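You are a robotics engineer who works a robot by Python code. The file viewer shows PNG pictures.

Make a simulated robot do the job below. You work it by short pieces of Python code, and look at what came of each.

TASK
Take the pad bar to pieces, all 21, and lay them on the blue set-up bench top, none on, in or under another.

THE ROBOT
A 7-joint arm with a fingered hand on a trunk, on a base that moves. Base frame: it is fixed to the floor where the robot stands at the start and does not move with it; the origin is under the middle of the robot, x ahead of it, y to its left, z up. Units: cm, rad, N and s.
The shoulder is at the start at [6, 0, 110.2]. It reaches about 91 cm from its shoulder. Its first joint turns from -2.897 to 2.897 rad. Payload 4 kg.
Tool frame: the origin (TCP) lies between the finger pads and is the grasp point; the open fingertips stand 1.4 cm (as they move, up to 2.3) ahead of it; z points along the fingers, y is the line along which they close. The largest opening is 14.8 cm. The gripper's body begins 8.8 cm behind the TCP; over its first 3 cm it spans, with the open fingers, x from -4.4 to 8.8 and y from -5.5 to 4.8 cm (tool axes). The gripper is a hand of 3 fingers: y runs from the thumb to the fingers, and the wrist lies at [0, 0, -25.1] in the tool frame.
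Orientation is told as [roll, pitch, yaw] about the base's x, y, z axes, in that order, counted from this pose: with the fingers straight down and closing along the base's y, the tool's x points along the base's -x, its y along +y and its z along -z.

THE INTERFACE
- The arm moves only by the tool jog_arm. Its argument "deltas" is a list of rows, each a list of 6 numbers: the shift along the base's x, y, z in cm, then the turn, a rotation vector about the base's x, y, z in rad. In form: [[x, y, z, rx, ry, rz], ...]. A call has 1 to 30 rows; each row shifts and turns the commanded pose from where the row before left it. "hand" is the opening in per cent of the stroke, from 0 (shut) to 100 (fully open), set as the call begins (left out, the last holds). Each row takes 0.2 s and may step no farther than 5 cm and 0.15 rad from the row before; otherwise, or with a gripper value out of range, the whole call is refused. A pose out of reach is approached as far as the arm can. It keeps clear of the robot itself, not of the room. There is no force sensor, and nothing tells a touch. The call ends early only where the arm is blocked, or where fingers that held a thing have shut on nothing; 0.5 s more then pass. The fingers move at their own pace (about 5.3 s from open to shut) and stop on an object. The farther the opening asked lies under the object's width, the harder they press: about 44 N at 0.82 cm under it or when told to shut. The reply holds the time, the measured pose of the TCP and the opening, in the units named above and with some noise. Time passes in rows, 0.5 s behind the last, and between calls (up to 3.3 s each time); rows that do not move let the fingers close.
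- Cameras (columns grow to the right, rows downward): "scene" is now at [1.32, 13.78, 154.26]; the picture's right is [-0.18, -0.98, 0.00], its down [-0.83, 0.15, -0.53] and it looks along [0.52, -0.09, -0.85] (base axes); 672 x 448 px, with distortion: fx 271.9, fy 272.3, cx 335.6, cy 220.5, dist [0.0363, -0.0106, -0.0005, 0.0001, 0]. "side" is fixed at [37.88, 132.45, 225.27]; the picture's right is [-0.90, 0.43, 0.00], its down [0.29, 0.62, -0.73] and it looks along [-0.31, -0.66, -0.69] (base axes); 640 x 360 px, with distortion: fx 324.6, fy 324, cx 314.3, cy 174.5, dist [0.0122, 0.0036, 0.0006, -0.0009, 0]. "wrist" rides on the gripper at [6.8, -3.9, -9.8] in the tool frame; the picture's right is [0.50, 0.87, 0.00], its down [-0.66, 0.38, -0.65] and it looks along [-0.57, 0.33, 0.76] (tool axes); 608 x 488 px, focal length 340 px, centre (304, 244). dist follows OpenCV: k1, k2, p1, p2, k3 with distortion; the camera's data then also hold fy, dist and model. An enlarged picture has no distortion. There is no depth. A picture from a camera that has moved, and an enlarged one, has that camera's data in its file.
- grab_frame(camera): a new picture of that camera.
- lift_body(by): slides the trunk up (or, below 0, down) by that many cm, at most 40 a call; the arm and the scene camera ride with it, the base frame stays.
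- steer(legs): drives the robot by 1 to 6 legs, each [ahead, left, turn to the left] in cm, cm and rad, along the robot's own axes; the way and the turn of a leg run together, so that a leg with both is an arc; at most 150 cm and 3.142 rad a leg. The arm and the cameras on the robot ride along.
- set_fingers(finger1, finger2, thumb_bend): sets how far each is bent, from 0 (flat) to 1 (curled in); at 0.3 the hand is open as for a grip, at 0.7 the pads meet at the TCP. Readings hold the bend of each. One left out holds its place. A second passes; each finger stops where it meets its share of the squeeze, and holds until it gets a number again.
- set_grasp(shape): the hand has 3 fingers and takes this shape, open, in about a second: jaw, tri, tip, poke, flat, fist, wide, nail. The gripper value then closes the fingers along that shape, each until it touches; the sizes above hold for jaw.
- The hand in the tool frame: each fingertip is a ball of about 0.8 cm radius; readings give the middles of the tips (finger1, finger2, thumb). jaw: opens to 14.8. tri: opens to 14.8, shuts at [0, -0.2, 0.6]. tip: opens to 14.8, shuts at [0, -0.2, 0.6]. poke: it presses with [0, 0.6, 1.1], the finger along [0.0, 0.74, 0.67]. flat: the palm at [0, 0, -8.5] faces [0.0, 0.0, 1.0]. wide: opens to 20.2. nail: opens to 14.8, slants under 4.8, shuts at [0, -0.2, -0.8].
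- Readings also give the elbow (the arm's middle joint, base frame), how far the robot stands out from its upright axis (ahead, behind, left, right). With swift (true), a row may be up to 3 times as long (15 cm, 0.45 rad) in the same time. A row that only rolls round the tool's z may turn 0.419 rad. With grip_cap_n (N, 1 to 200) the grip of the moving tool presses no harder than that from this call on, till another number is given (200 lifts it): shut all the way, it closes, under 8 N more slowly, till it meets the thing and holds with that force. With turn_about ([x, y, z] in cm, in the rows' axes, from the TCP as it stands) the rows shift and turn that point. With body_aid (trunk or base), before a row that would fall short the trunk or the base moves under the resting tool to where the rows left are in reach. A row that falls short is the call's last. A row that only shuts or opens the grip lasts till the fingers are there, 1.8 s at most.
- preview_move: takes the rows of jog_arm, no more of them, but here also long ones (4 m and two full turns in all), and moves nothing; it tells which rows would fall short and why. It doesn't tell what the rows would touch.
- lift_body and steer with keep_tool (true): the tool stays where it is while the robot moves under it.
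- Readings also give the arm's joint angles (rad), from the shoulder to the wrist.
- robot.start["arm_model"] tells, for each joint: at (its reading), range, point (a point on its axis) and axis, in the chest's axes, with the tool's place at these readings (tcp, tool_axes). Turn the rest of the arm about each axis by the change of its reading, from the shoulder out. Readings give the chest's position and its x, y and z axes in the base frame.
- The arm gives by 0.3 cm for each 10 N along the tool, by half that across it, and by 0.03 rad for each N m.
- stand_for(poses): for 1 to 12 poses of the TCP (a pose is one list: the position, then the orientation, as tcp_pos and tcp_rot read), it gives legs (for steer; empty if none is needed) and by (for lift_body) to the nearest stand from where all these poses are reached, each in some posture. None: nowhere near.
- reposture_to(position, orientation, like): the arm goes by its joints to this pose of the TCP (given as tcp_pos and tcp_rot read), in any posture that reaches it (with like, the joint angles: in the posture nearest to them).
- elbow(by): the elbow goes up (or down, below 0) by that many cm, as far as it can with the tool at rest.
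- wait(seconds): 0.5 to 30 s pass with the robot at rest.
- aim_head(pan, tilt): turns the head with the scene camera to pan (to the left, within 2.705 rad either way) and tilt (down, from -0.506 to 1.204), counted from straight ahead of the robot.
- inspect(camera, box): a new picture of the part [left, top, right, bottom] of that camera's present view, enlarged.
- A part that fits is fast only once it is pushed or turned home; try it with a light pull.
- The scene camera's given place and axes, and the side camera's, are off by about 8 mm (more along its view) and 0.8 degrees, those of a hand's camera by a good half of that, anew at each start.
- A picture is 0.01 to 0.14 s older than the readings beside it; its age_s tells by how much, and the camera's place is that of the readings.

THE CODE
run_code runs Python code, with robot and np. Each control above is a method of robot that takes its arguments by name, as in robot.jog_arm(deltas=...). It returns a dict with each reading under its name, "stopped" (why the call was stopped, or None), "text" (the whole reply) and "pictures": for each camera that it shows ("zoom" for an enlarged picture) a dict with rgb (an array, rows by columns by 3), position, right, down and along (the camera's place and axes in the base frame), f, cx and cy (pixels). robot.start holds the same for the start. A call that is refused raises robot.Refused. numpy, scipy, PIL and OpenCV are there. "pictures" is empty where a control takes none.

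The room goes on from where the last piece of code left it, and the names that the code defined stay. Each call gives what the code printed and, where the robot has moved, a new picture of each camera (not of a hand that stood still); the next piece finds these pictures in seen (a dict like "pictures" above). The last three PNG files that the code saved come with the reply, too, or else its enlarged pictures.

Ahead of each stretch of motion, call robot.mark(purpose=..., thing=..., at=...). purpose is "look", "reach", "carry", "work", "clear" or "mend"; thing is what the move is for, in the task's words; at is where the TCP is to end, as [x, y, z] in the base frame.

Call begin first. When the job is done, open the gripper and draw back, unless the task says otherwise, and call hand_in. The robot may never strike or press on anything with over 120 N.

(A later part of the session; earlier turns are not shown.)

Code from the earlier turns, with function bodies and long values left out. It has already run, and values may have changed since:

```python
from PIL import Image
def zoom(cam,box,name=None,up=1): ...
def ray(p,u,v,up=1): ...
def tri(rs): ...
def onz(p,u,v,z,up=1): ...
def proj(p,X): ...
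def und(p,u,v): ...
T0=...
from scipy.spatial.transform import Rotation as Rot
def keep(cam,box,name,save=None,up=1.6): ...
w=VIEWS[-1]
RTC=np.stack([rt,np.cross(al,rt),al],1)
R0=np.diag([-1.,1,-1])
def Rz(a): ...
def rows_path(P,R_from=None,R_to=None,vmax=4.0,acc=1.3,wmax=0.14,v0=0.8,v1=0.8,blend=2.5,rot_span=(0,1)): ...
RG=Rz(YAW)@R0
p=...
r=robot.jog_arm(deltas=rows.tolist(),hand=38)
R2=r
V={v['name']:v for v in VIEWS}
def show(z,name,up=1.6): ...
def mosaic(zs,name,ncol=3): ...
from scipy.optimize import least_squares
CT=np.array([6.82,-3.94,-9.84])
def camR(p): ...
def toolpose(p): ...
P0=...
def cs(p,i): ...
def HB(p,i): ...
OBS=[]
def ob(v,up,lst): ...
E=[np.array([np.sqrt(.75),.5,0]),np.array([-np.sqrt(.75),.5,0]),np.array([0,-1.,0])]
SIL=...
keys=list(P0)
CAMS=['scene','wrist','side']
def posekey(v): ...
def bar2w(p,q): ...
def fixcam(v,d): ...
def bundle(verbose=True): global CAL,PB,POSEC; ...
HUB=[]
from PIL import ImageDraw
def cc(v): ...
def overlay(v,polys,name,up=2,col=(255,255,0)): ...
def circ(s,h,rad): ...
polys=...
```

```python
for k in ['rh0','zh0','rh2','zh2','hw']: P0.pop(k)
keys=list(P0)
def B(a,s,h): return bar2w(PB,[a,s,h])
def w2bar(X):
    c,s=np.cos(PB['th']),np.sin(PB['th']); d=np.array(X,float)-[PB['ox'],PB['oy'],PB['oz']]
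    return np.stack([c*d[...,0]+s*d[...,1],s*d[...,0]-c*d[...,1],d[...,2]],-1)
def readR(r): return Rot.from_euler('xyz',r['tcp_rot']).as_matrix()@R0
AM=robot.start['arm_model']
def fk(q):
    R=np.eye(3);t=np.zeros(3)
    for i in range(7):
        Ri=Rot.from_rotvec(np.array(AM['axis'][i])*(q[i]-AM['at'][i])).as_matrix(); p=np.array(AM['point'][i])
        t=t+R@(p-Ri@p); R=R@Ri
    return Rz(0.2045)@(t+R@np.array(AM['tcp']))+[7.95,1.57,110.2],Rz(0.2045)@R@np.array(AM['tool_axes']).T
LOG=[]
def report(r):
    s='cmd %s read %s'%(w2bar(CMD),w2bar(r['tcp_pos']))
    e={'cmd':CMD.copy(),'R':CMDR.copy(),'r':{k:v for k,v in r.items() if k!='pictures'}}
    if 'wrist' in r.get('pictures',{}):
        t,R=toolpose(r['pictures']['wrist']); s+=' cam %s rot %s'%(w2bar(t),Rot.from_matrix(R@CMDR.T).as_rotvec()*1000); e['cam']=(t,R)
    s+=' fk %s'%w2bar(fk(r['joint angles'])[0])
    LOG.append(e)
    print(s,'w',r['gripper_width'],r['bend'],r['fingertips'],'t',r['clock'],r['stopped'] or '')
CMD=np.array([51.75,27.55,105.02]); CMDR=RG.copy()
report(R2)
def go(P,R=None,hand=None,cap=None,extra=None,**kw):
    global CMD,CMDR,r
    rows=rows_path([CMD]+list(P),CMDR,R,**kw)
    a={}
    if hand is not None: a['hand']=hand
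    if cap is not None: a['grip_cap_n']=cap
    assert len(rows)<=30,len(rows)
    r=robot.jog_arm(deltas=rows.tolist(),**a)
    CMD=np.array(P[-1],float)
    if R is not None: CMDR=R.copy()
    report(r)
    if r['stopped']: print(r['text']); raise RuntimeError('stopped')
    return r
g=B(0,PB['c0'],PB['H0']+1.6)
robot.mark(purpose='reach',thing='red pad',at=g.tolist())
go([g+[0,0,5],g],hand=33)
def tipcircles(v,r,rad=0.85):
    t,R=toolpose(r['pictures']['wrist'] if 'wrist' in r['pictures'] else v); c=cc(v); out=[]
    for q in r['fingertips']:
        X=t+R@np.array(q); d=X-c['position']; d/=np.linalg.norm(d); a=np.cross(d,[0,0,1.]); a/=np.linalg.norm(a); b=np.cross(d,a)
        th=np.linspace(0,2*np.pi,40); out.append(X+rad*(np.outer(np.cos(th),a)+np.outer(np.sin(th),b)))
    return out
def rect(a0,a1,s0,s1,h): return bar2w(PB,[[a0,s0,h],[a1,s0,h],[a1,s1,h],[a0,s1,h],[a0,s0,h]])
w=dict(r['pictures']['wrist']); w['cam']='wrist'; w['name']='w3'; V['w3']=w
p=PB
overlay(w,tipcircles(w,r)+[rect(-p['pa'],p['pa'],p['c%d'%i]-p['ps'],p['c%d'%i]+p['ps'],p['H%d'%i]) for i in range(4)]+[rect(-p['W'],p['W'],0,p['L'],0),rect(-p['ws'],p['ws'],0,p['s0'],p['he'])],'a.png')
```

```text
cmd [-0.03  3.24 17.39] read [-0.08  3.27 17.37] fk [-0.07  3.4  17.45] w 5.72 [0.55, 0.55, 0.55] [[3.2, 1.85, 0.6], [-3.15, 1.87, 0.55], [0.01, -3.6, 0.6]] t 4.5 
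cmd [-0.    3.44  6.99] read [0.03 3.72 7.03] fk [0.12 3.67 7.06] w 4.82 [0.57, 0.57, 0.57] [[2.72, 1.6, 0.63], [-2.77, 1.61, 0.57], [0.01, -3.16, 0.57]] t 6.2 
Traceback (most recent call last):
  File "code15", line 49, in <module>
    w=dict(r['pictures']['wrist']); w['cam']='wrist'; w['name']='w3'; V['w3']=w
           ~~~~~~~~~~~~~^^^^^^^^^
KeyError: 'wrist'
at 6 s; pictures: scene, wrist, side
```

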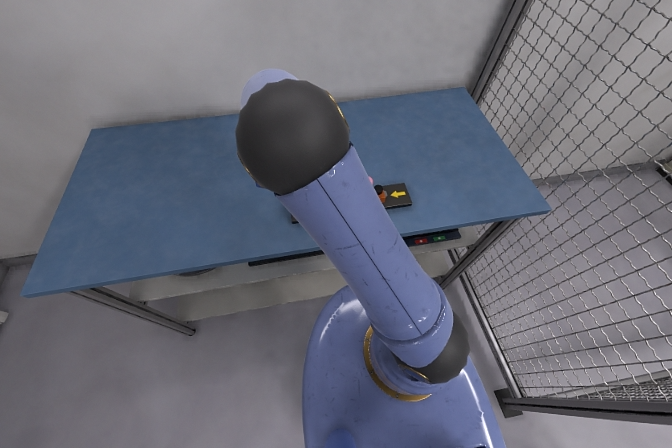

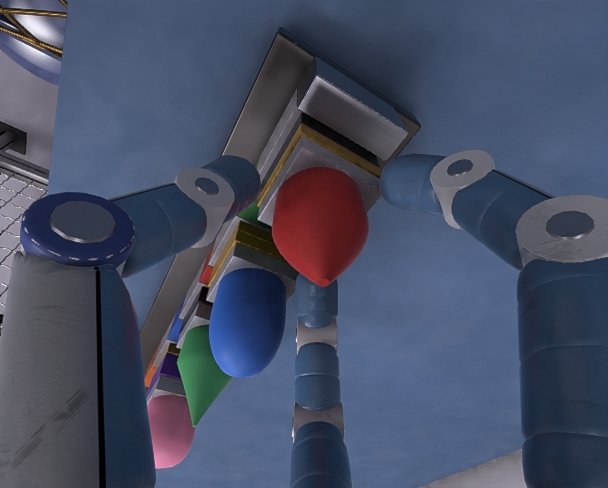

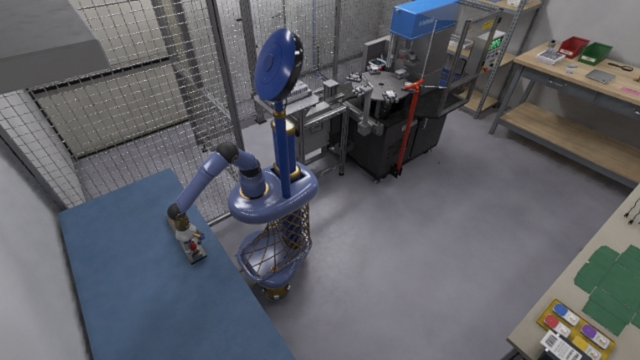

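```python
def wr(name=None):
    w=dict(robot.grab_frame(camera='wrist')['pictures']['wrist']); w['cam']='wrist'; w['name']=name
    if name: V[name]=w
    return w
_rep=report
def report(r):
    r=dict(r); r['pictures']={'wrist':wr()}; _rep(r); LOG[-1]['w']=r['pictures']['wrist']
report(r)
print(w2bar(toolpose(V['w2L'])[0]))
w=wr('w3'); p=PB
overlay(w,tipcircles(w,r)+[rect(-p['pa'],p['pa'],p['c%d'%i]-p['ps'],p['c%d'%i]+p['ps'],p['H%d'%i]) for i in range(4)]+[rect(-p['W'],p['W'],0,p['L'],0),rect(-p['ws'],p['ws'],0,p['s0'],p['he'])],'a.png')
V['w3L']=keep('wrist',[170,20,470,260],'w3L','b.png',2)
print(r['text'])
```

```text
cmd [-0.    3.44  6.99] read [0.03 3.72 7.03] cam [0.05 3.46 6.99] rot [ 4.41  1.38 -2.41] fk [0.12 3.67 7.06] w 4.82 [0.57, 0.57, 0.57] [[2.72, 1.6, 0.63], [-2.77, 1.61, 0.57], [0.01, -3.16, 0.57]] t 6.2 
[-0.23  3.15 17.37]
clock: 6.2
tcp_pos: [51.91, 27.09, 94.66]
tcp_rot: [-0.003, 0.002, -1.368]
gripper_width: 4.82
shape: jaw
bend: [0.57, 0.57, 0.57]
fingertips: [[2.72, 1.6, 0.63], [-2.77, 1.61, 0.57], [0.01, -3.16, 0.57]]
joint angles: [-0.885, 0.569, -0.681, 1.822, 0.449, 0.908, -0.002]
elbow: [25.26, 20.1, 136.93]
joints allow a turn about the tool's z of: [3.491, -4.189]
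trunk travel left (down, up): [-53.7, 5.3]
robot x, y, heading: [7.76, 1.92, 0.201]
stands out: [53.1, 34.6, 32.5, 29.5]
chest position: [7.89, 1.63, 110.22]
chest axes: [[0.9789, 0.2043, -0.0001], [-0.2043, 0.9789, -0.0001], [0.0, 0.0001, 1.0]]
head pan, tilt: [-0.176, 1.012]
at 6 s; pictures: a.png, b.png
```

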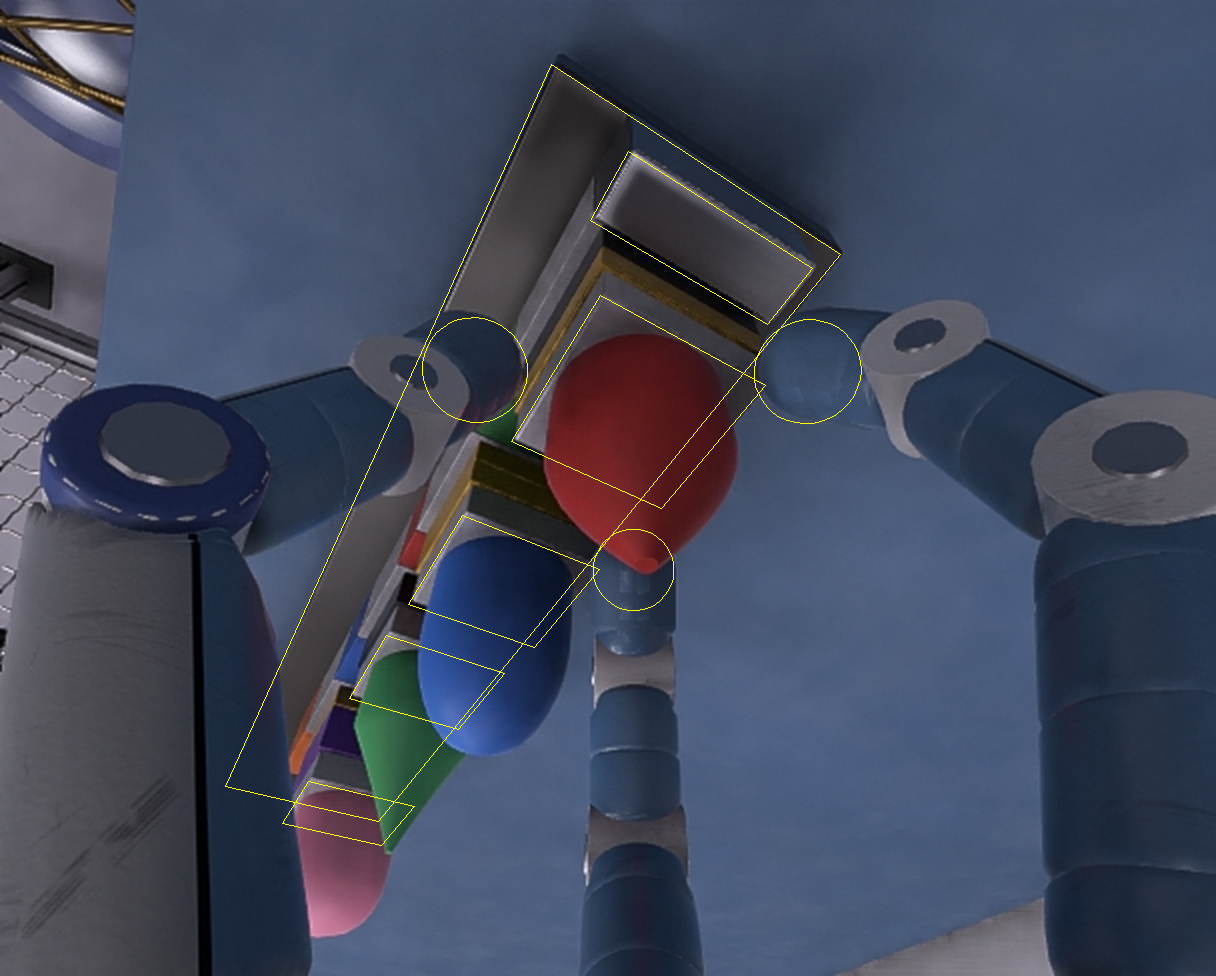

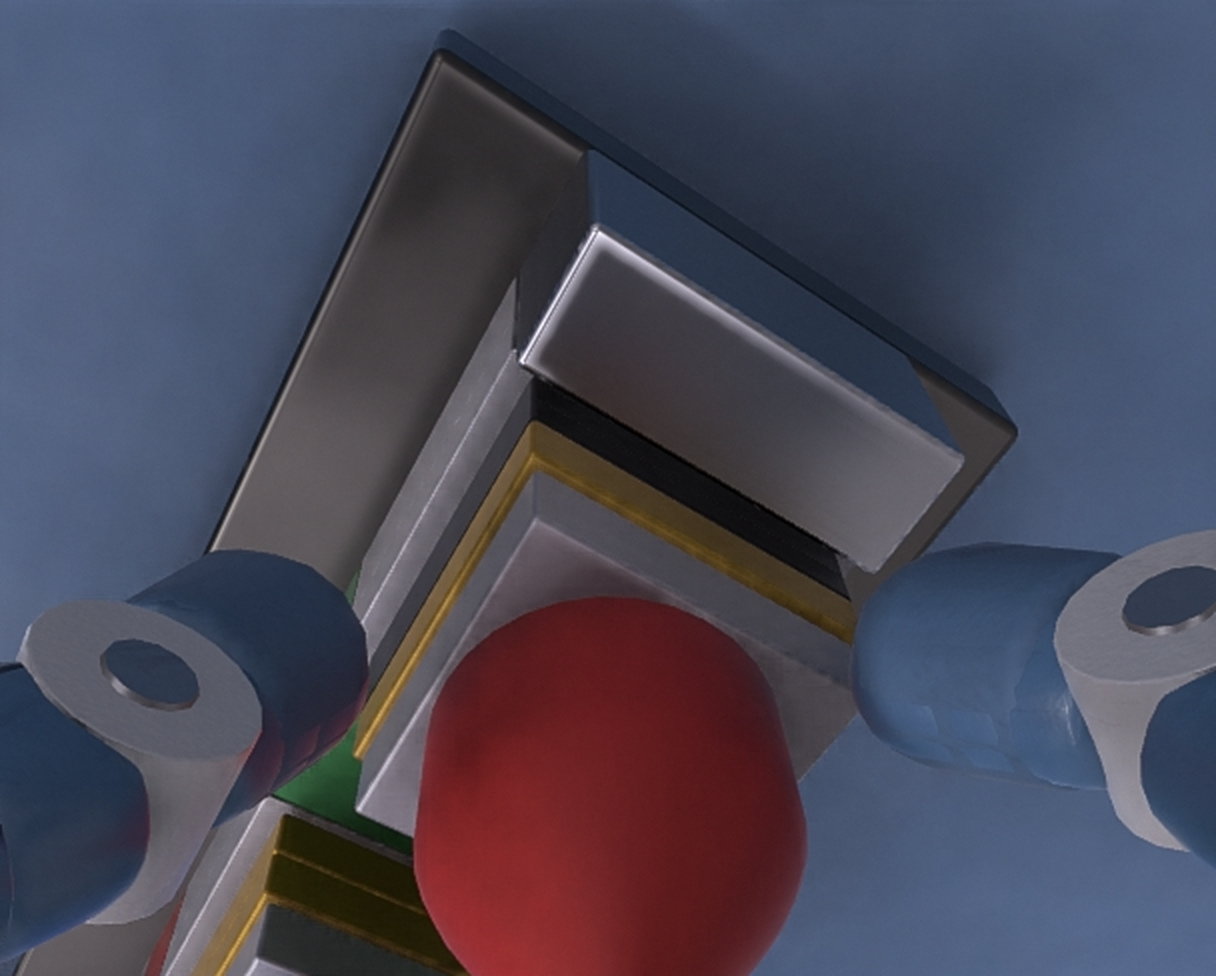

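```python
ob('w3L',2,[('-W,0,0',435,46),('W,0,0',1019,434),('-ws,0,he',595,224),('ws,0,he',966,459),('-ws,s0,he',519,363),('ws,s0,he',876,574),('-pa,c0-ps,H0',535,516),('-pa,c0+ps,H0',355,811),('-ws,s2,hs',273,795)])
def grip(hand=0,cap=20):
    global r
    r=robot.jog_arm(deltas=[[0]*6],hand=hand,grip_cap_n=cap); report(r); return r
grip(0,20)
robot.mark(purpose='work',thing='red pad',at=(CMD+[0,0,3]).tolist())
go([CMD+[0,0,3]],vmax=0.8,v0=0.4)
keep('side',[160,215,230,262],'tmp','a.png',1.6)
```

```text
cmd [-0.    3.44  6.99] read [0.03 3.69 7.  ] cam [0.05 3.41 6.96] rot [ 4.33  1.64 -2.28] fk [0.1  3.7  6.98] w 2.88 [0.63, 0.63, 0.62] [[1.86, 1.07, 0.57], [-1.91, 1.14, 0.52], [-0.07, -2.1, 0.63]] t 7.6 
cmd [-0.    3.44  9.99] read [ 0.07  3.69 10.07] cam [-0.07  3.47 10.06] rot [ 5.28  1.2  -1.12] fk [ 0.    3.73 10.01] w 2.86 [0.63, 0.63, 0.63] [[1.86, 1.07, 0.57], [-1.91, 1.14, 0.52], [-0.01, -1.99, 0.39]] t 8.9
at 9 s; pictures: scene, wrist, side, a.png
```

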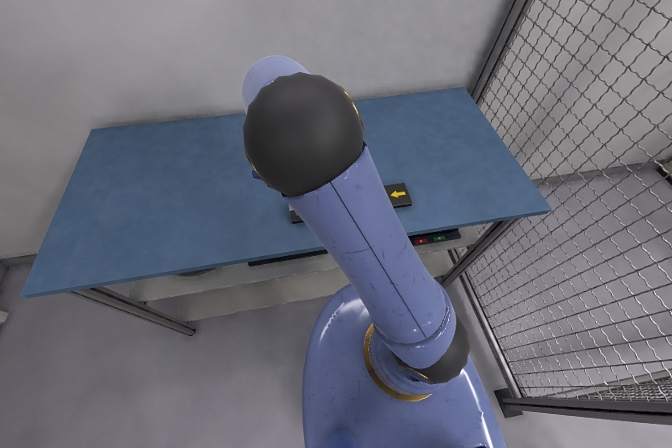

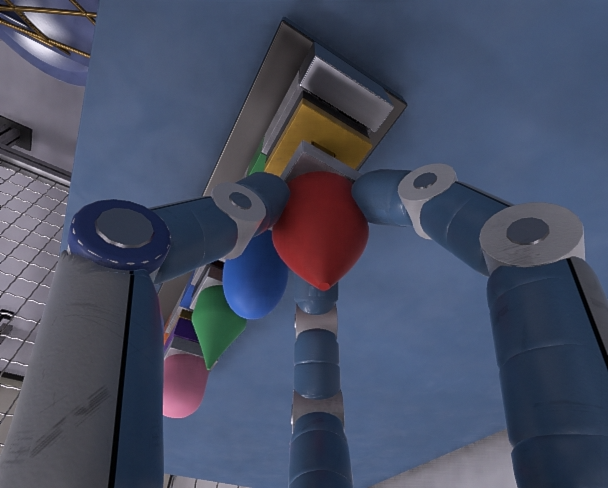

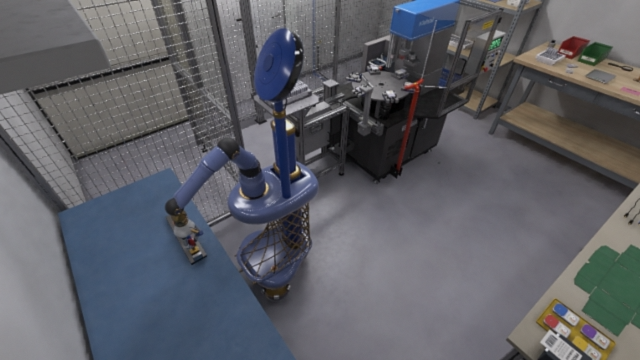

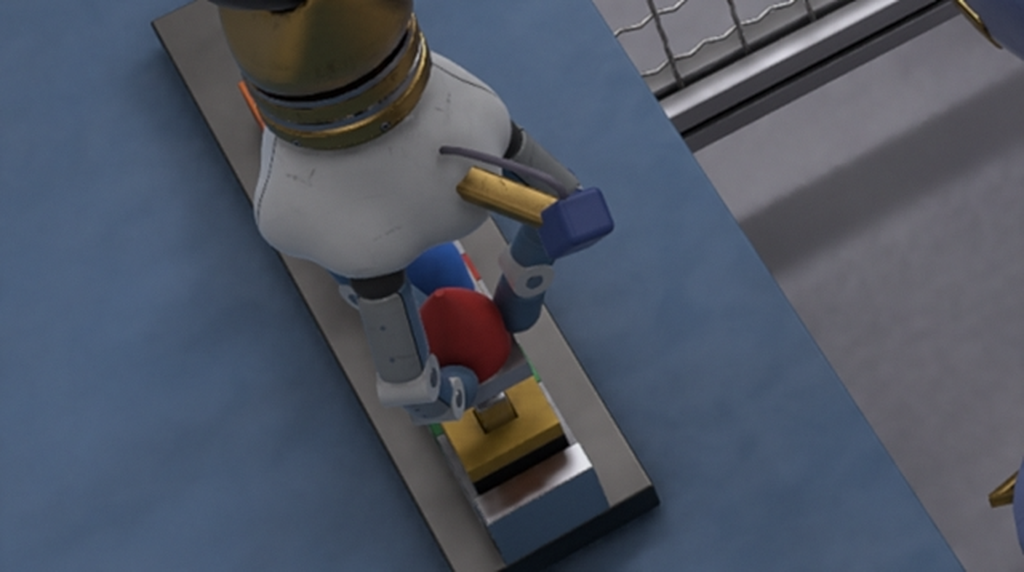

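```python
d4=keep('side',[176,232,212,253],'d4','a.png',2)
w4=keep('wrist',[250,80,400,200],'w4','b.png',2)
w4b=keep('wrist',[240,130,400,300],'w4b','c.png',1.6)
```

```text
at 9 s; pictures: a.png, b.png, c.png
```

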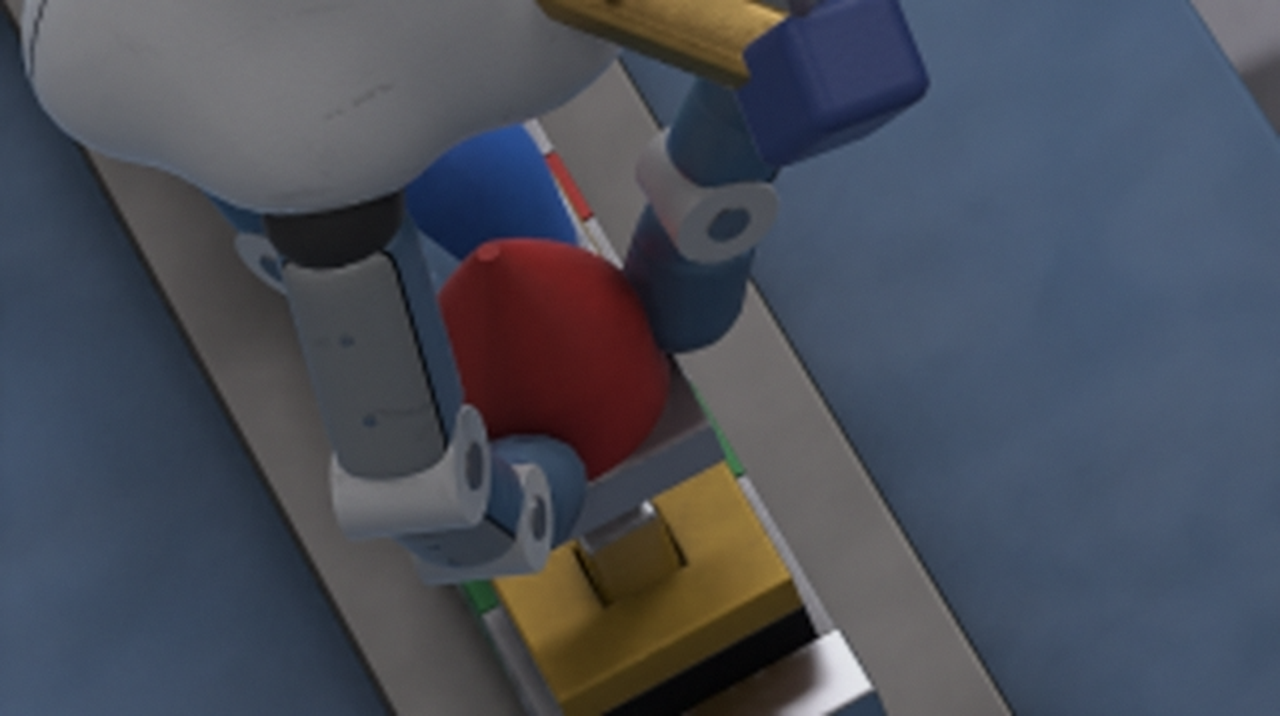

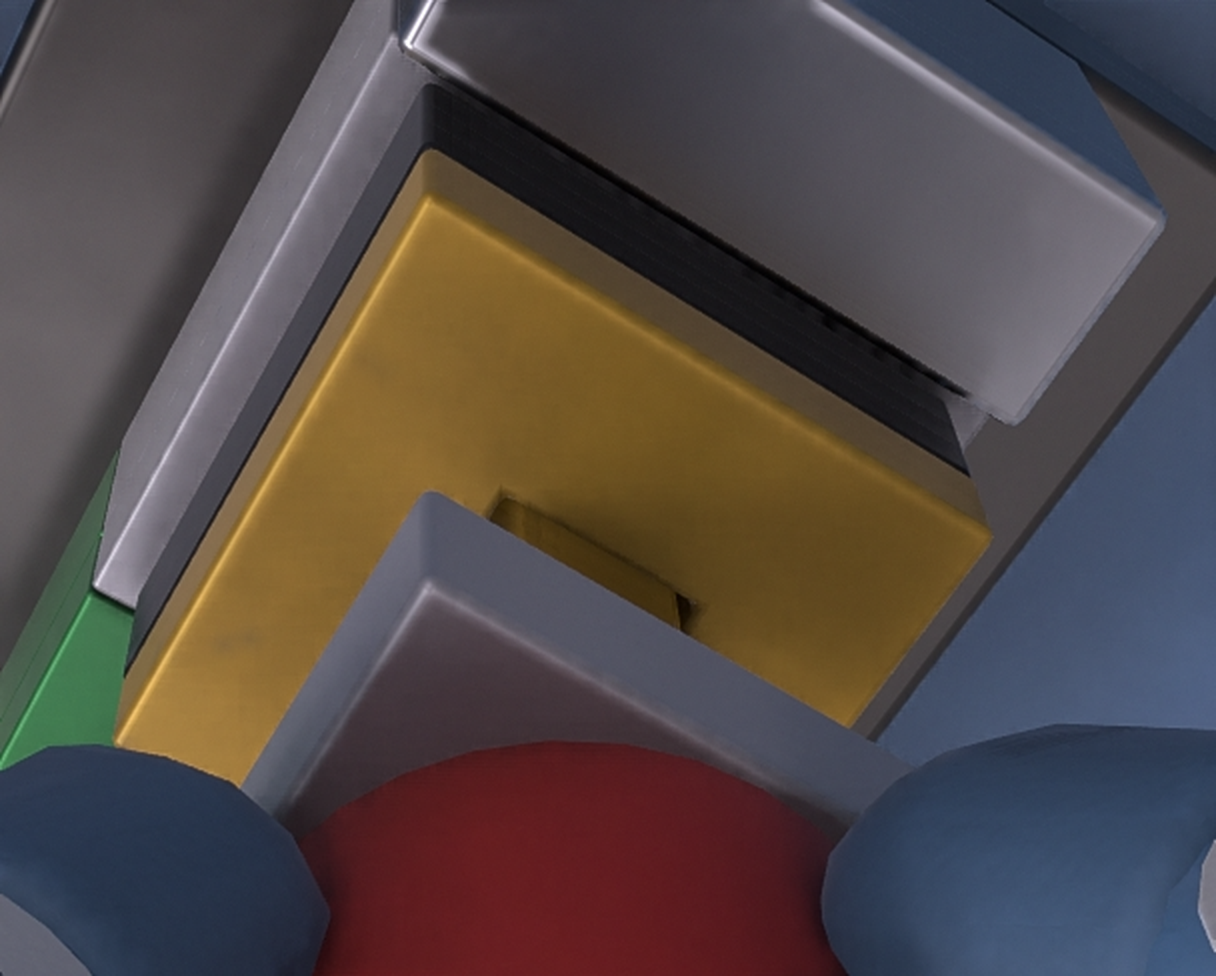

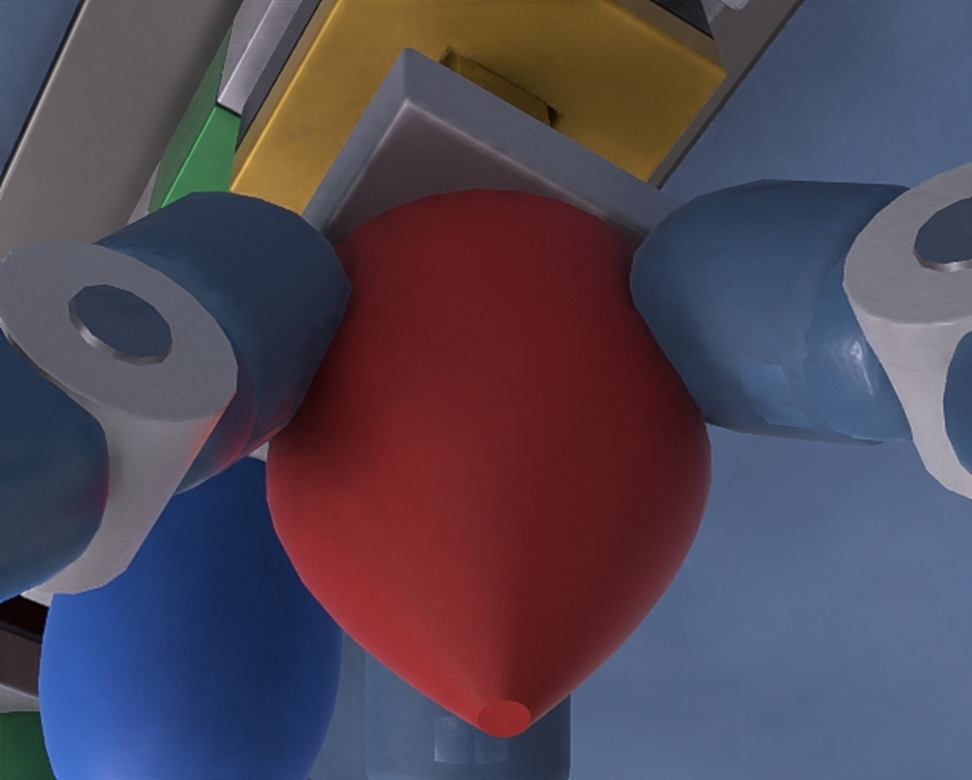

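```python
def onplane(v,u,w,up,axis,val):
    o,d=ray(cc(v),u,w,up); ob_=w2bar(o); db=w2bar(o+d)-ob_; return ob_+db*(val-ob_[axis])/db[axis]
hy=PB['hs']+PB['tk']+PB['ty']
a=onplane(d4,683,565,2,2,hy); b=onplane(d4,610,603,2,2,hy); print(a,b,onplane(d4,654,514,2,1,a[1]),onplane(d4,587,552,2,1,b[1]))
print([onplane(w4,*q,2,2,hy) for q in [(428,192),(992,535),(113,743),(500,487),(702,602)]])
HT=-PB['T']
for q in [(19,6),(19,30),(4.5,57),(12.5,41),(12.5,-6)]:
    d=B(*q,1)-CMD; print(q,robot.preview_move(deltas=[list(d)+[0,0,0]])['text'].split('\n')[0])
```

```text
[-0.55  2.84  4.37] [0.63 2.87 4.37] [-0.47  2.84  5.85] [0.63 2.87 5.77]
[array([-1.86,  1.54,  4.37]), array([1.87, 1.57, 4.37]), array([-1.88,  5.28,  4.37]), array([-0.7 ,  2.74,  4.37]), array([0.67, 2.74, 4.37])]
(19, 6) every row is in reach
(19, 30) every row is in reach
(4.5, 57) every row is in reach
(12.5, 41) every row is in reach
(12.5, -6) every row is in reach
at 9 s; pictures: scene, wrist, side
```

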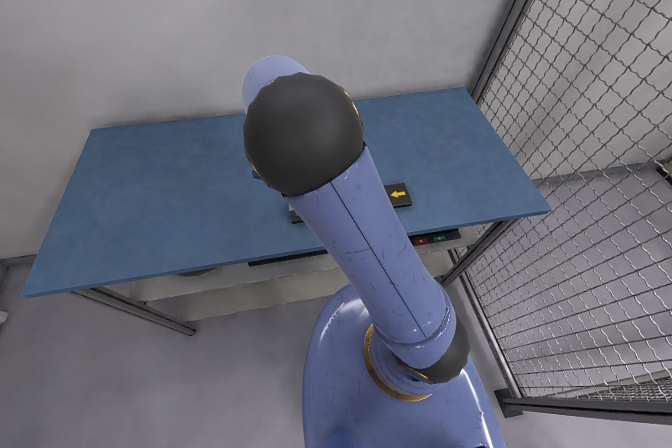

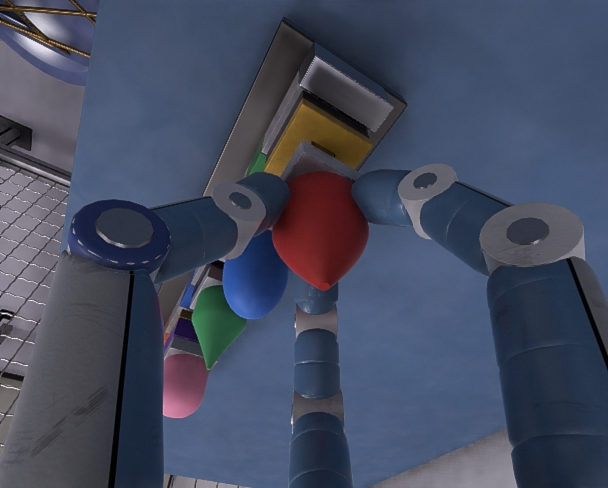

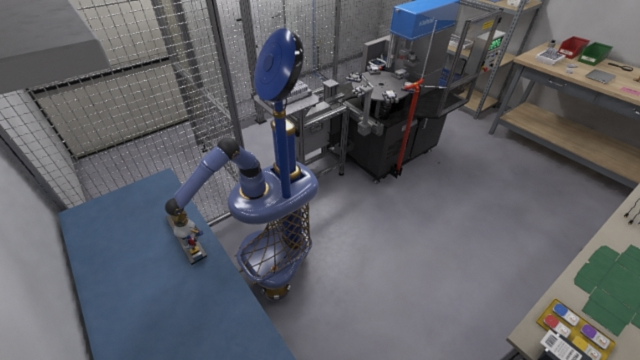

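```python
PLACED={}
g=B(18.5,6,HT+2.55)
robot.mark(purpose='carry',thing='red pad',at=g.tolist())
go([B(6,3.44,10.6),B(18.5,6,7),g],blend=4,v1=0.15,acc=1.0)
keep('side',[115,225,215,282],'tmp','a.png',1.6)
keep('wrist',[240,130,400,300],'w5b','c.png',1.6)
print(r['text'])
```

```text
cmd [18.5   6.    1.14] read [18.6   6.19  1.19] cam [18.41  6.11  1.22] rot [ 3.68  1.   -1.75] fk [18.6   6.29  1.36] w 2.83 [0.63, 0.63, 0.63] [[1.86, 1.07, 0.57], [-1.94, 1.03, 0.42], [-0.04, -2.11, 0.6]] t 11.4 
clock: 11.4
tcp_pos: [70.59, 28.49, 88.82]
tcp_rot: [-0.003, 0.002, -1.366]
gripper_width: 2.83
shape: jaw
bend: [0.63, 0.63, 0.63]
fingertips: [[1.86, 1.07, 0.57], [-1.94, 1.03, 0.42], [-0.04, -2.11, 0.6]]
joint angles: [-0.454, 1.121, -0.567, 0.918, 0.543, 1.225, -0.017]
elbow: [39.77, 20.72, 122.05]
joints allow a turn about the tool's z of: [3.142, -3.316]
trunk travel left (down, up): [-53.7, 5.3]
robot x, y, heading: [7.76, 1.92, 0.201]
stands out: [71.7, 34.6, 32.5, 29.5]
chest position: [7.96, 1.68, 110.05]
chest axes: [[0.9789, 0.2043, -0.0002], [-0.2043, 0.9789, -0.0001], [0.0001, 0.0001, 1.0]]
head pan, tilt: [-0.176, 1.012]
at 11 s; pictures: scene, wrist, side, a.png, c.png
```

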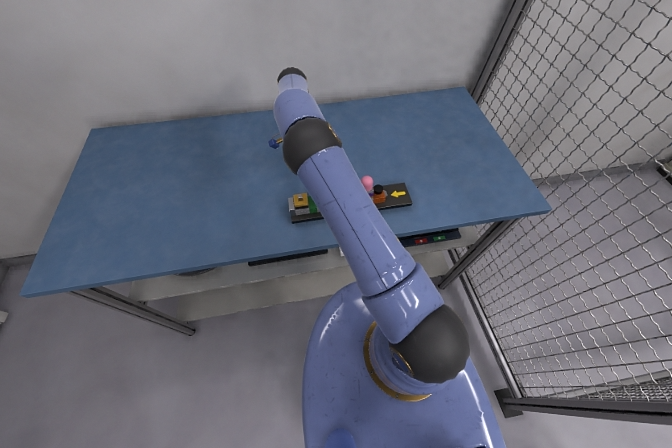

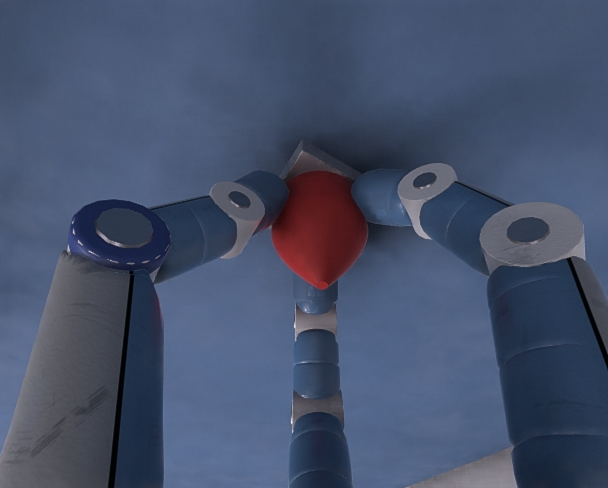

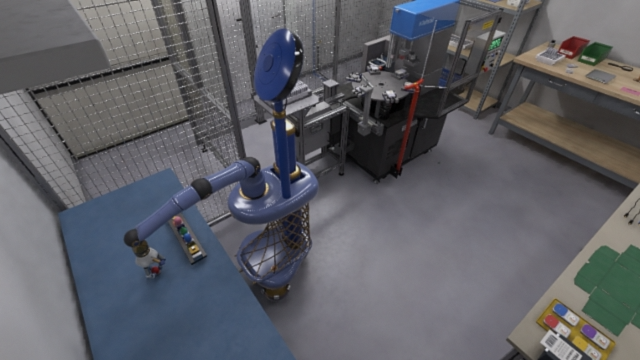

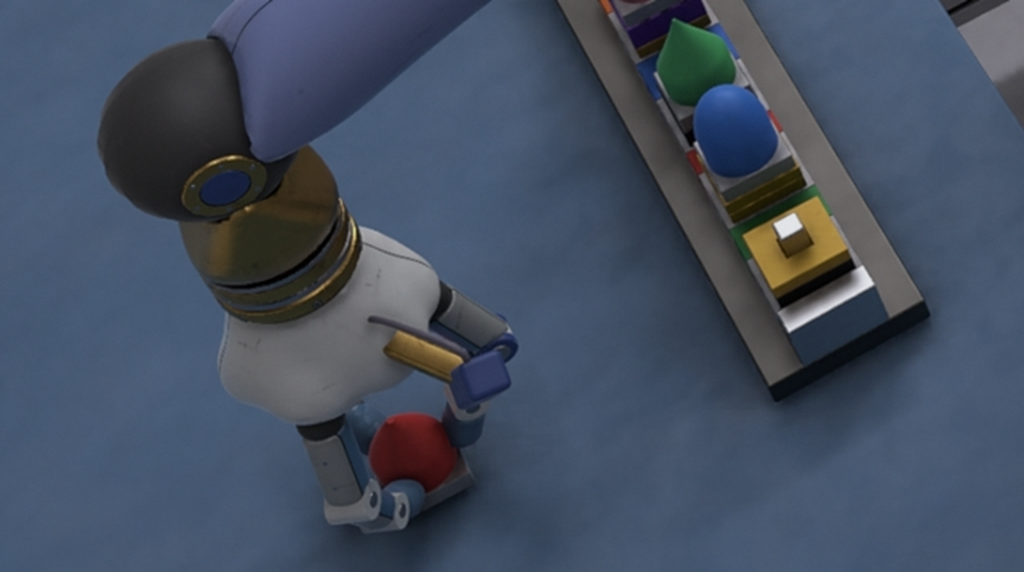

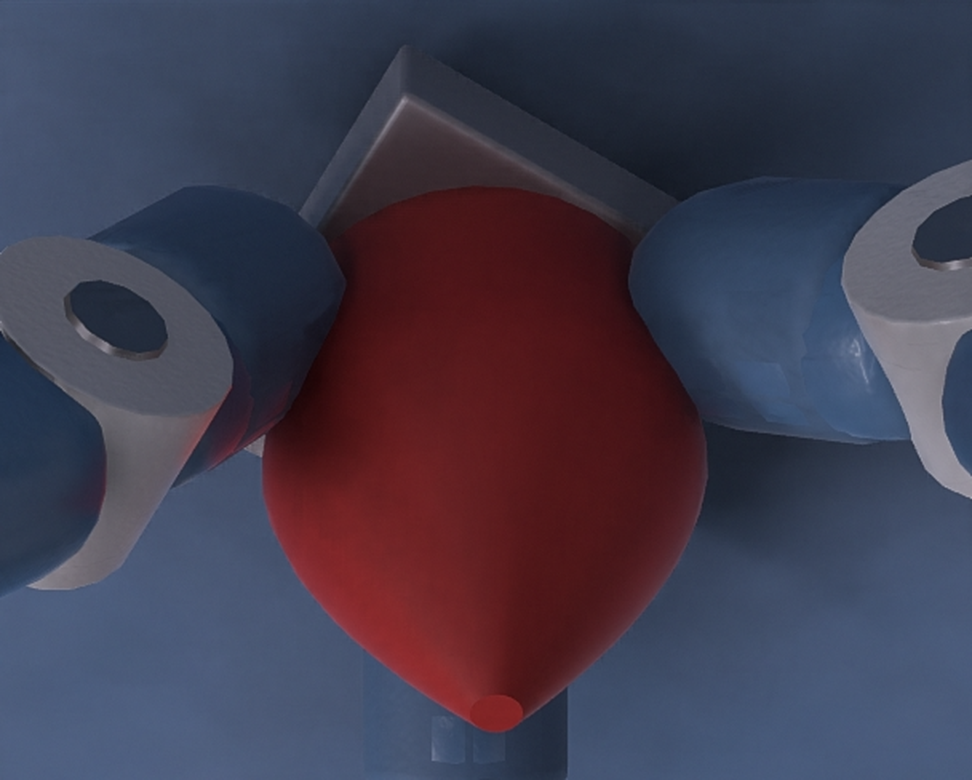

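```python
robot.mark(purpose='clear',thing='red pad',at=(CMD+[0,0,6]).tolist())
grip(33,20); PLACED['red pad']=(18.5,6)
w6=keep('wrist',[240,130,400,300],'w6b','c.png',1.6)
g=B(0,PB['c1']-0.1,PB['H1']+1.6)
robot.mark(purpose='reach',thing='blue pad',at=g.tolist())
go([CMD+[0,0,8],B(5,PB['c1']-1.2,13.5),B(0,PB['c1']-0.1,13.5),g],blend=3,v1=0.4)
def barpolys():
    p=PB
    return [rect(-p['W'],p['W'],0,p['L'],0),rect(-p['ws'],p['ws'],0,p['s0'],p['he'])]
w=wr('w7'); overlay(w,tipcircles(w,r)+barpolys()+[rect(-p['pa'],p['pa'],p['c%d'%i]-p['ps'],p['c%d'%i]+p['ps'],p['H%d'%i]) for i in [1]]+[rect(-.6,.6,p['c0']-.6,p['c0']+.6,5.8)],'a.png')
```

```text
cmd [18.5   6.    1.14] read [18.6   6.2   1.23] cam [18.4   6.12  1.26] rot [ 3.71  0.54 -1.79] fk [18.55  6.33  1.3 ] w 4.82 [0.57, 0.57, 0.57] [[2.84, 1.58, 0.65], [-2.79, 1.51, 0.63], [0.04, -3.24, 0.55]] t 12.6 
cmd [0.   9.57 6.61] read [0.01 9.77 6.65] cam [0.07 9.69 6.5 ] rot [ 2.07  4.43 -2.81] fk [0.04 9.97 6.67] w 4.85 [0.57, 0.57, 0.57] [[2.84, 1.58, 0.65], [-2.79, 1.51, 0.63], [0.04, -3.24, 0.55]] t 15.3
at 15 s; pictures: scene, wrist, side, c.png, a.png
```

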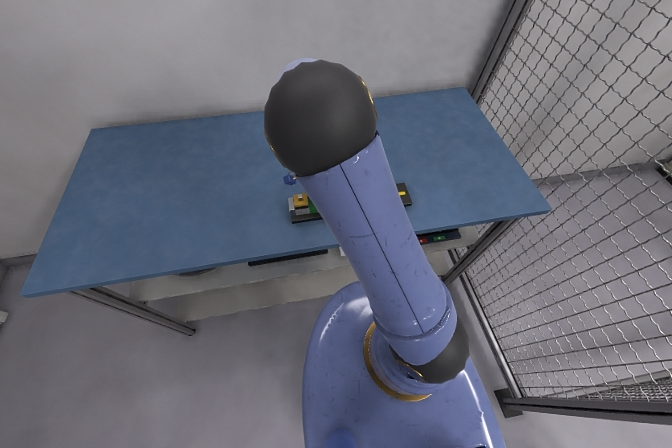

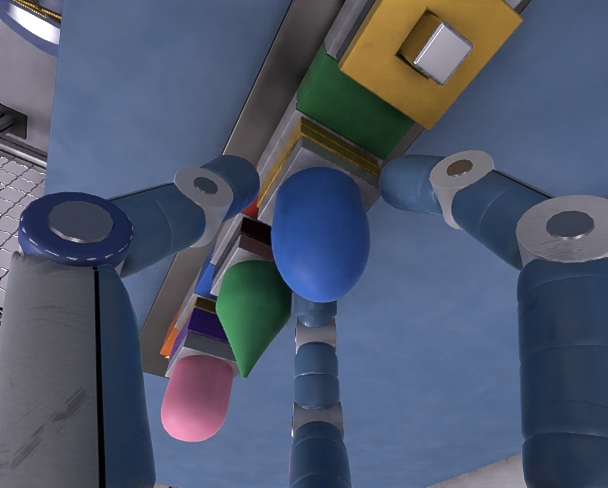

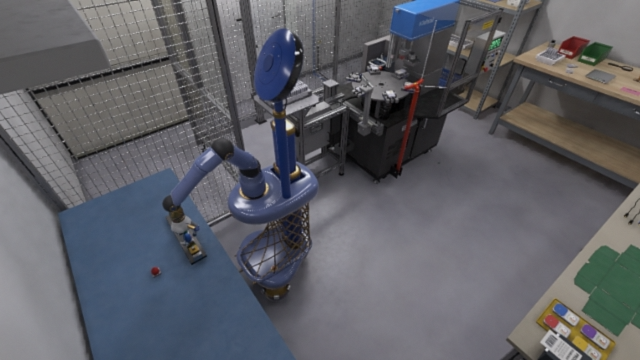

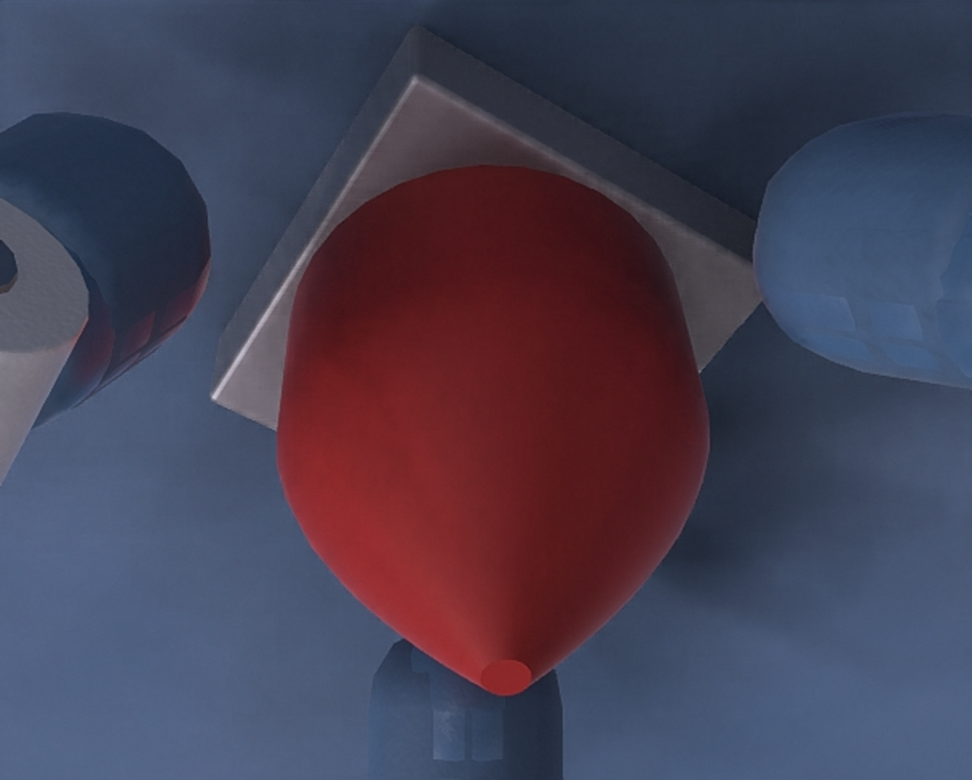

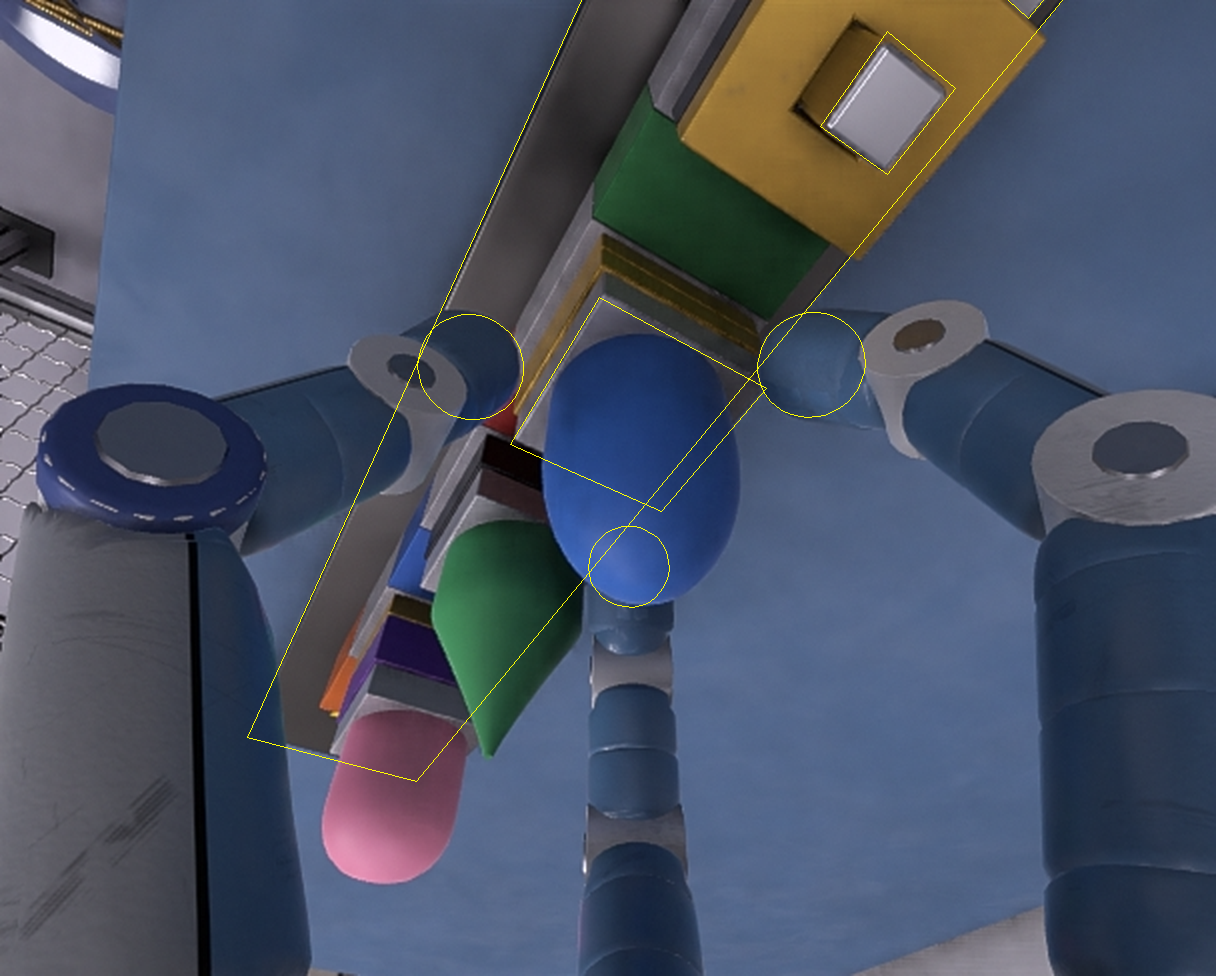

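```python
def fitshift(v,up,pts,yaw=False):
    c=cc(v); Q=np.array([q for q,_ in pts],float); U=(np.array([u for _,u in pts],float)+.5)/up-.5; m=Q.mean(0)
    def f(x): return (proj(c,bar2w(PB,(Q-m)@Rz(x[3] if yaw else 0).T+m+x[:3]))-U).ravel()
    s=least_squares(f,np.zeros(4 if yaw else 3)); return s.x,np.abs(s.fun).max()
pa=PB['pa']; ht=PB['hr']-PB['H0']
print(fitshift(w6,1.6,[((18.5-pa,6-pa,HT+1.02),(416,75)),((18.5-pa,6+pa,HT+1.02),(210,400)),((18.5,6,HT+1.02+ht),(506,677))]))
def pad_off(name,i,spot):
    grip(0,12)
    g=B(*spot,HT+2.35); s=w2bar(CMD)[1]
    robot.mark(purpose='carry',thing=name,at=g.tolist())
    go([B(0,s,12.2),B(7,s,11.5),B(*spot,7),g],blend=3,v0=0.3,v1=0.15,acc=0.8)
    print(r['fingertips'])
pad_off('blue pad',1,(18.5,14))
```

```text
(array([ 0.04,  0.17, -0.37]), np.float64(2.430690556086347))
cmd [0.   9.57 6.61] read [-0.03  9.83  6.4 ] cam [0.   9.7  6.54] rot [ 3.17  2.7  -1.33] fk [0.06 9.93 6.65] w 2.94 [0.62, 0.63, 0.62] [[1.97, 1.12, 0.55], [-1.88, 1.08, 0.58], [0.02, -2.11, 0.47]] t 16.6 
cmd [18.5  14.    0.94] read [18.57 14.18  1.02] cam [18.59 14.2   0.93] rot [ 1.92  3.35 -2.19] fk [18.62 14.31  1.09] w 2.86 [0.63, 0.62, 0.62] [[1.92, 1.0, 0.59], [-2.01, 1.12, 0.62], [-0.01, -2.15, 0.59]] t 19.7 
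[[1.92, 1.0, 0.59], [-2.01, 1.12, 0.62], [-0.01, -2.15, 0.59]]
at 20 s; pictures: scene, wrist, side
```

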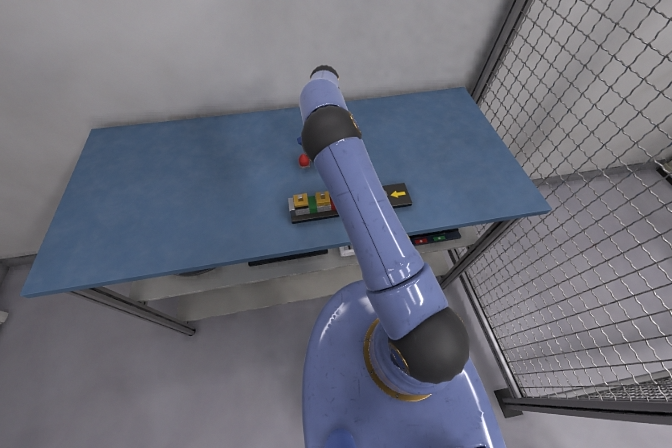

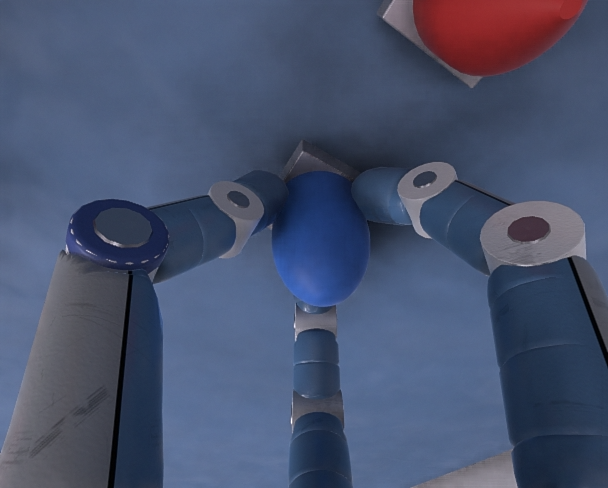

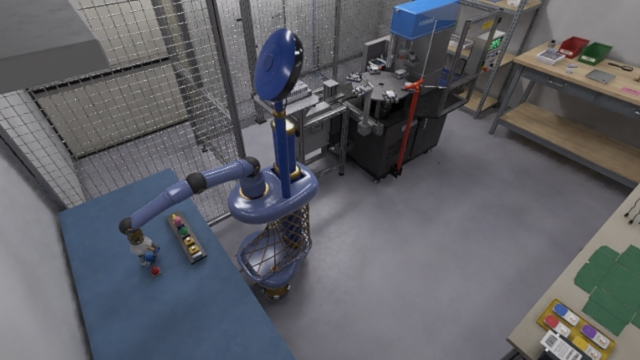

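```python
keep('wrist',[240,130,400,300],'w8a','b.png',1.6)
robot.mark(purpose='clear',thing='blue pad',at=(CMD+[0,0,6]).tolist())
grip(33,12); PLACED['blue pad']=(18.5,14)
w8=keep('wrist',[240,130,400,300],'w8b','c.png',1.6)
s=PB['c2']-0.1
g=B(0,s,PB['H2']+1.6)
robot.mark(purpose='reach',thing='green pad',at=g.tolist())
go([CMD+[0,0,8],B(5,s,13),B(0,s,13),g],blend=3,v1=0.4)
w=wr('w9'); overlay(w,tipcircles(w,r)+barpolys()+[rect(-p['pa'],p['pa'],p['c%d'%i]-p['ps'],p['c%d'%i]+p['ps'],p['H%d'%i]) for i in [2]]+[rect(-.6,.6,p['c1']-.6,p['c1']+.6,5.8)],'a.png')
```

```text
cmd [18.5  14.    0.94] read [18.59 14.18  0.98] cam [18.61 14.2   0.89] rot [ 1.76  2.96 -2.26] fk [18.58 14.33  0.97] w 4.75 [0.57, 0.57, 0.57] [[2.76, 1.53, 0.66], [-2.78, 1.58, 0.57], [-0.02, -3.15, 0.6]] t 21.0 
cmd [ 0.   15.19  6.21] read [ 0.08 15.23  6.3 ] cam [-0.02 15.08  6.27] rot [ 2.98  1.31 -2.57] fk [ 0.04 15.33  6.31] w 4.76 [0.57, 0.57, 0.57] [[2.76, 1.53, 0.66], [-2.78, 1.58, 0.57], [-0.02, -3.15, 0.6]] t 23.7
at 24 s; pictures: scene, wrist, side, b.png, c.png, a.png
```

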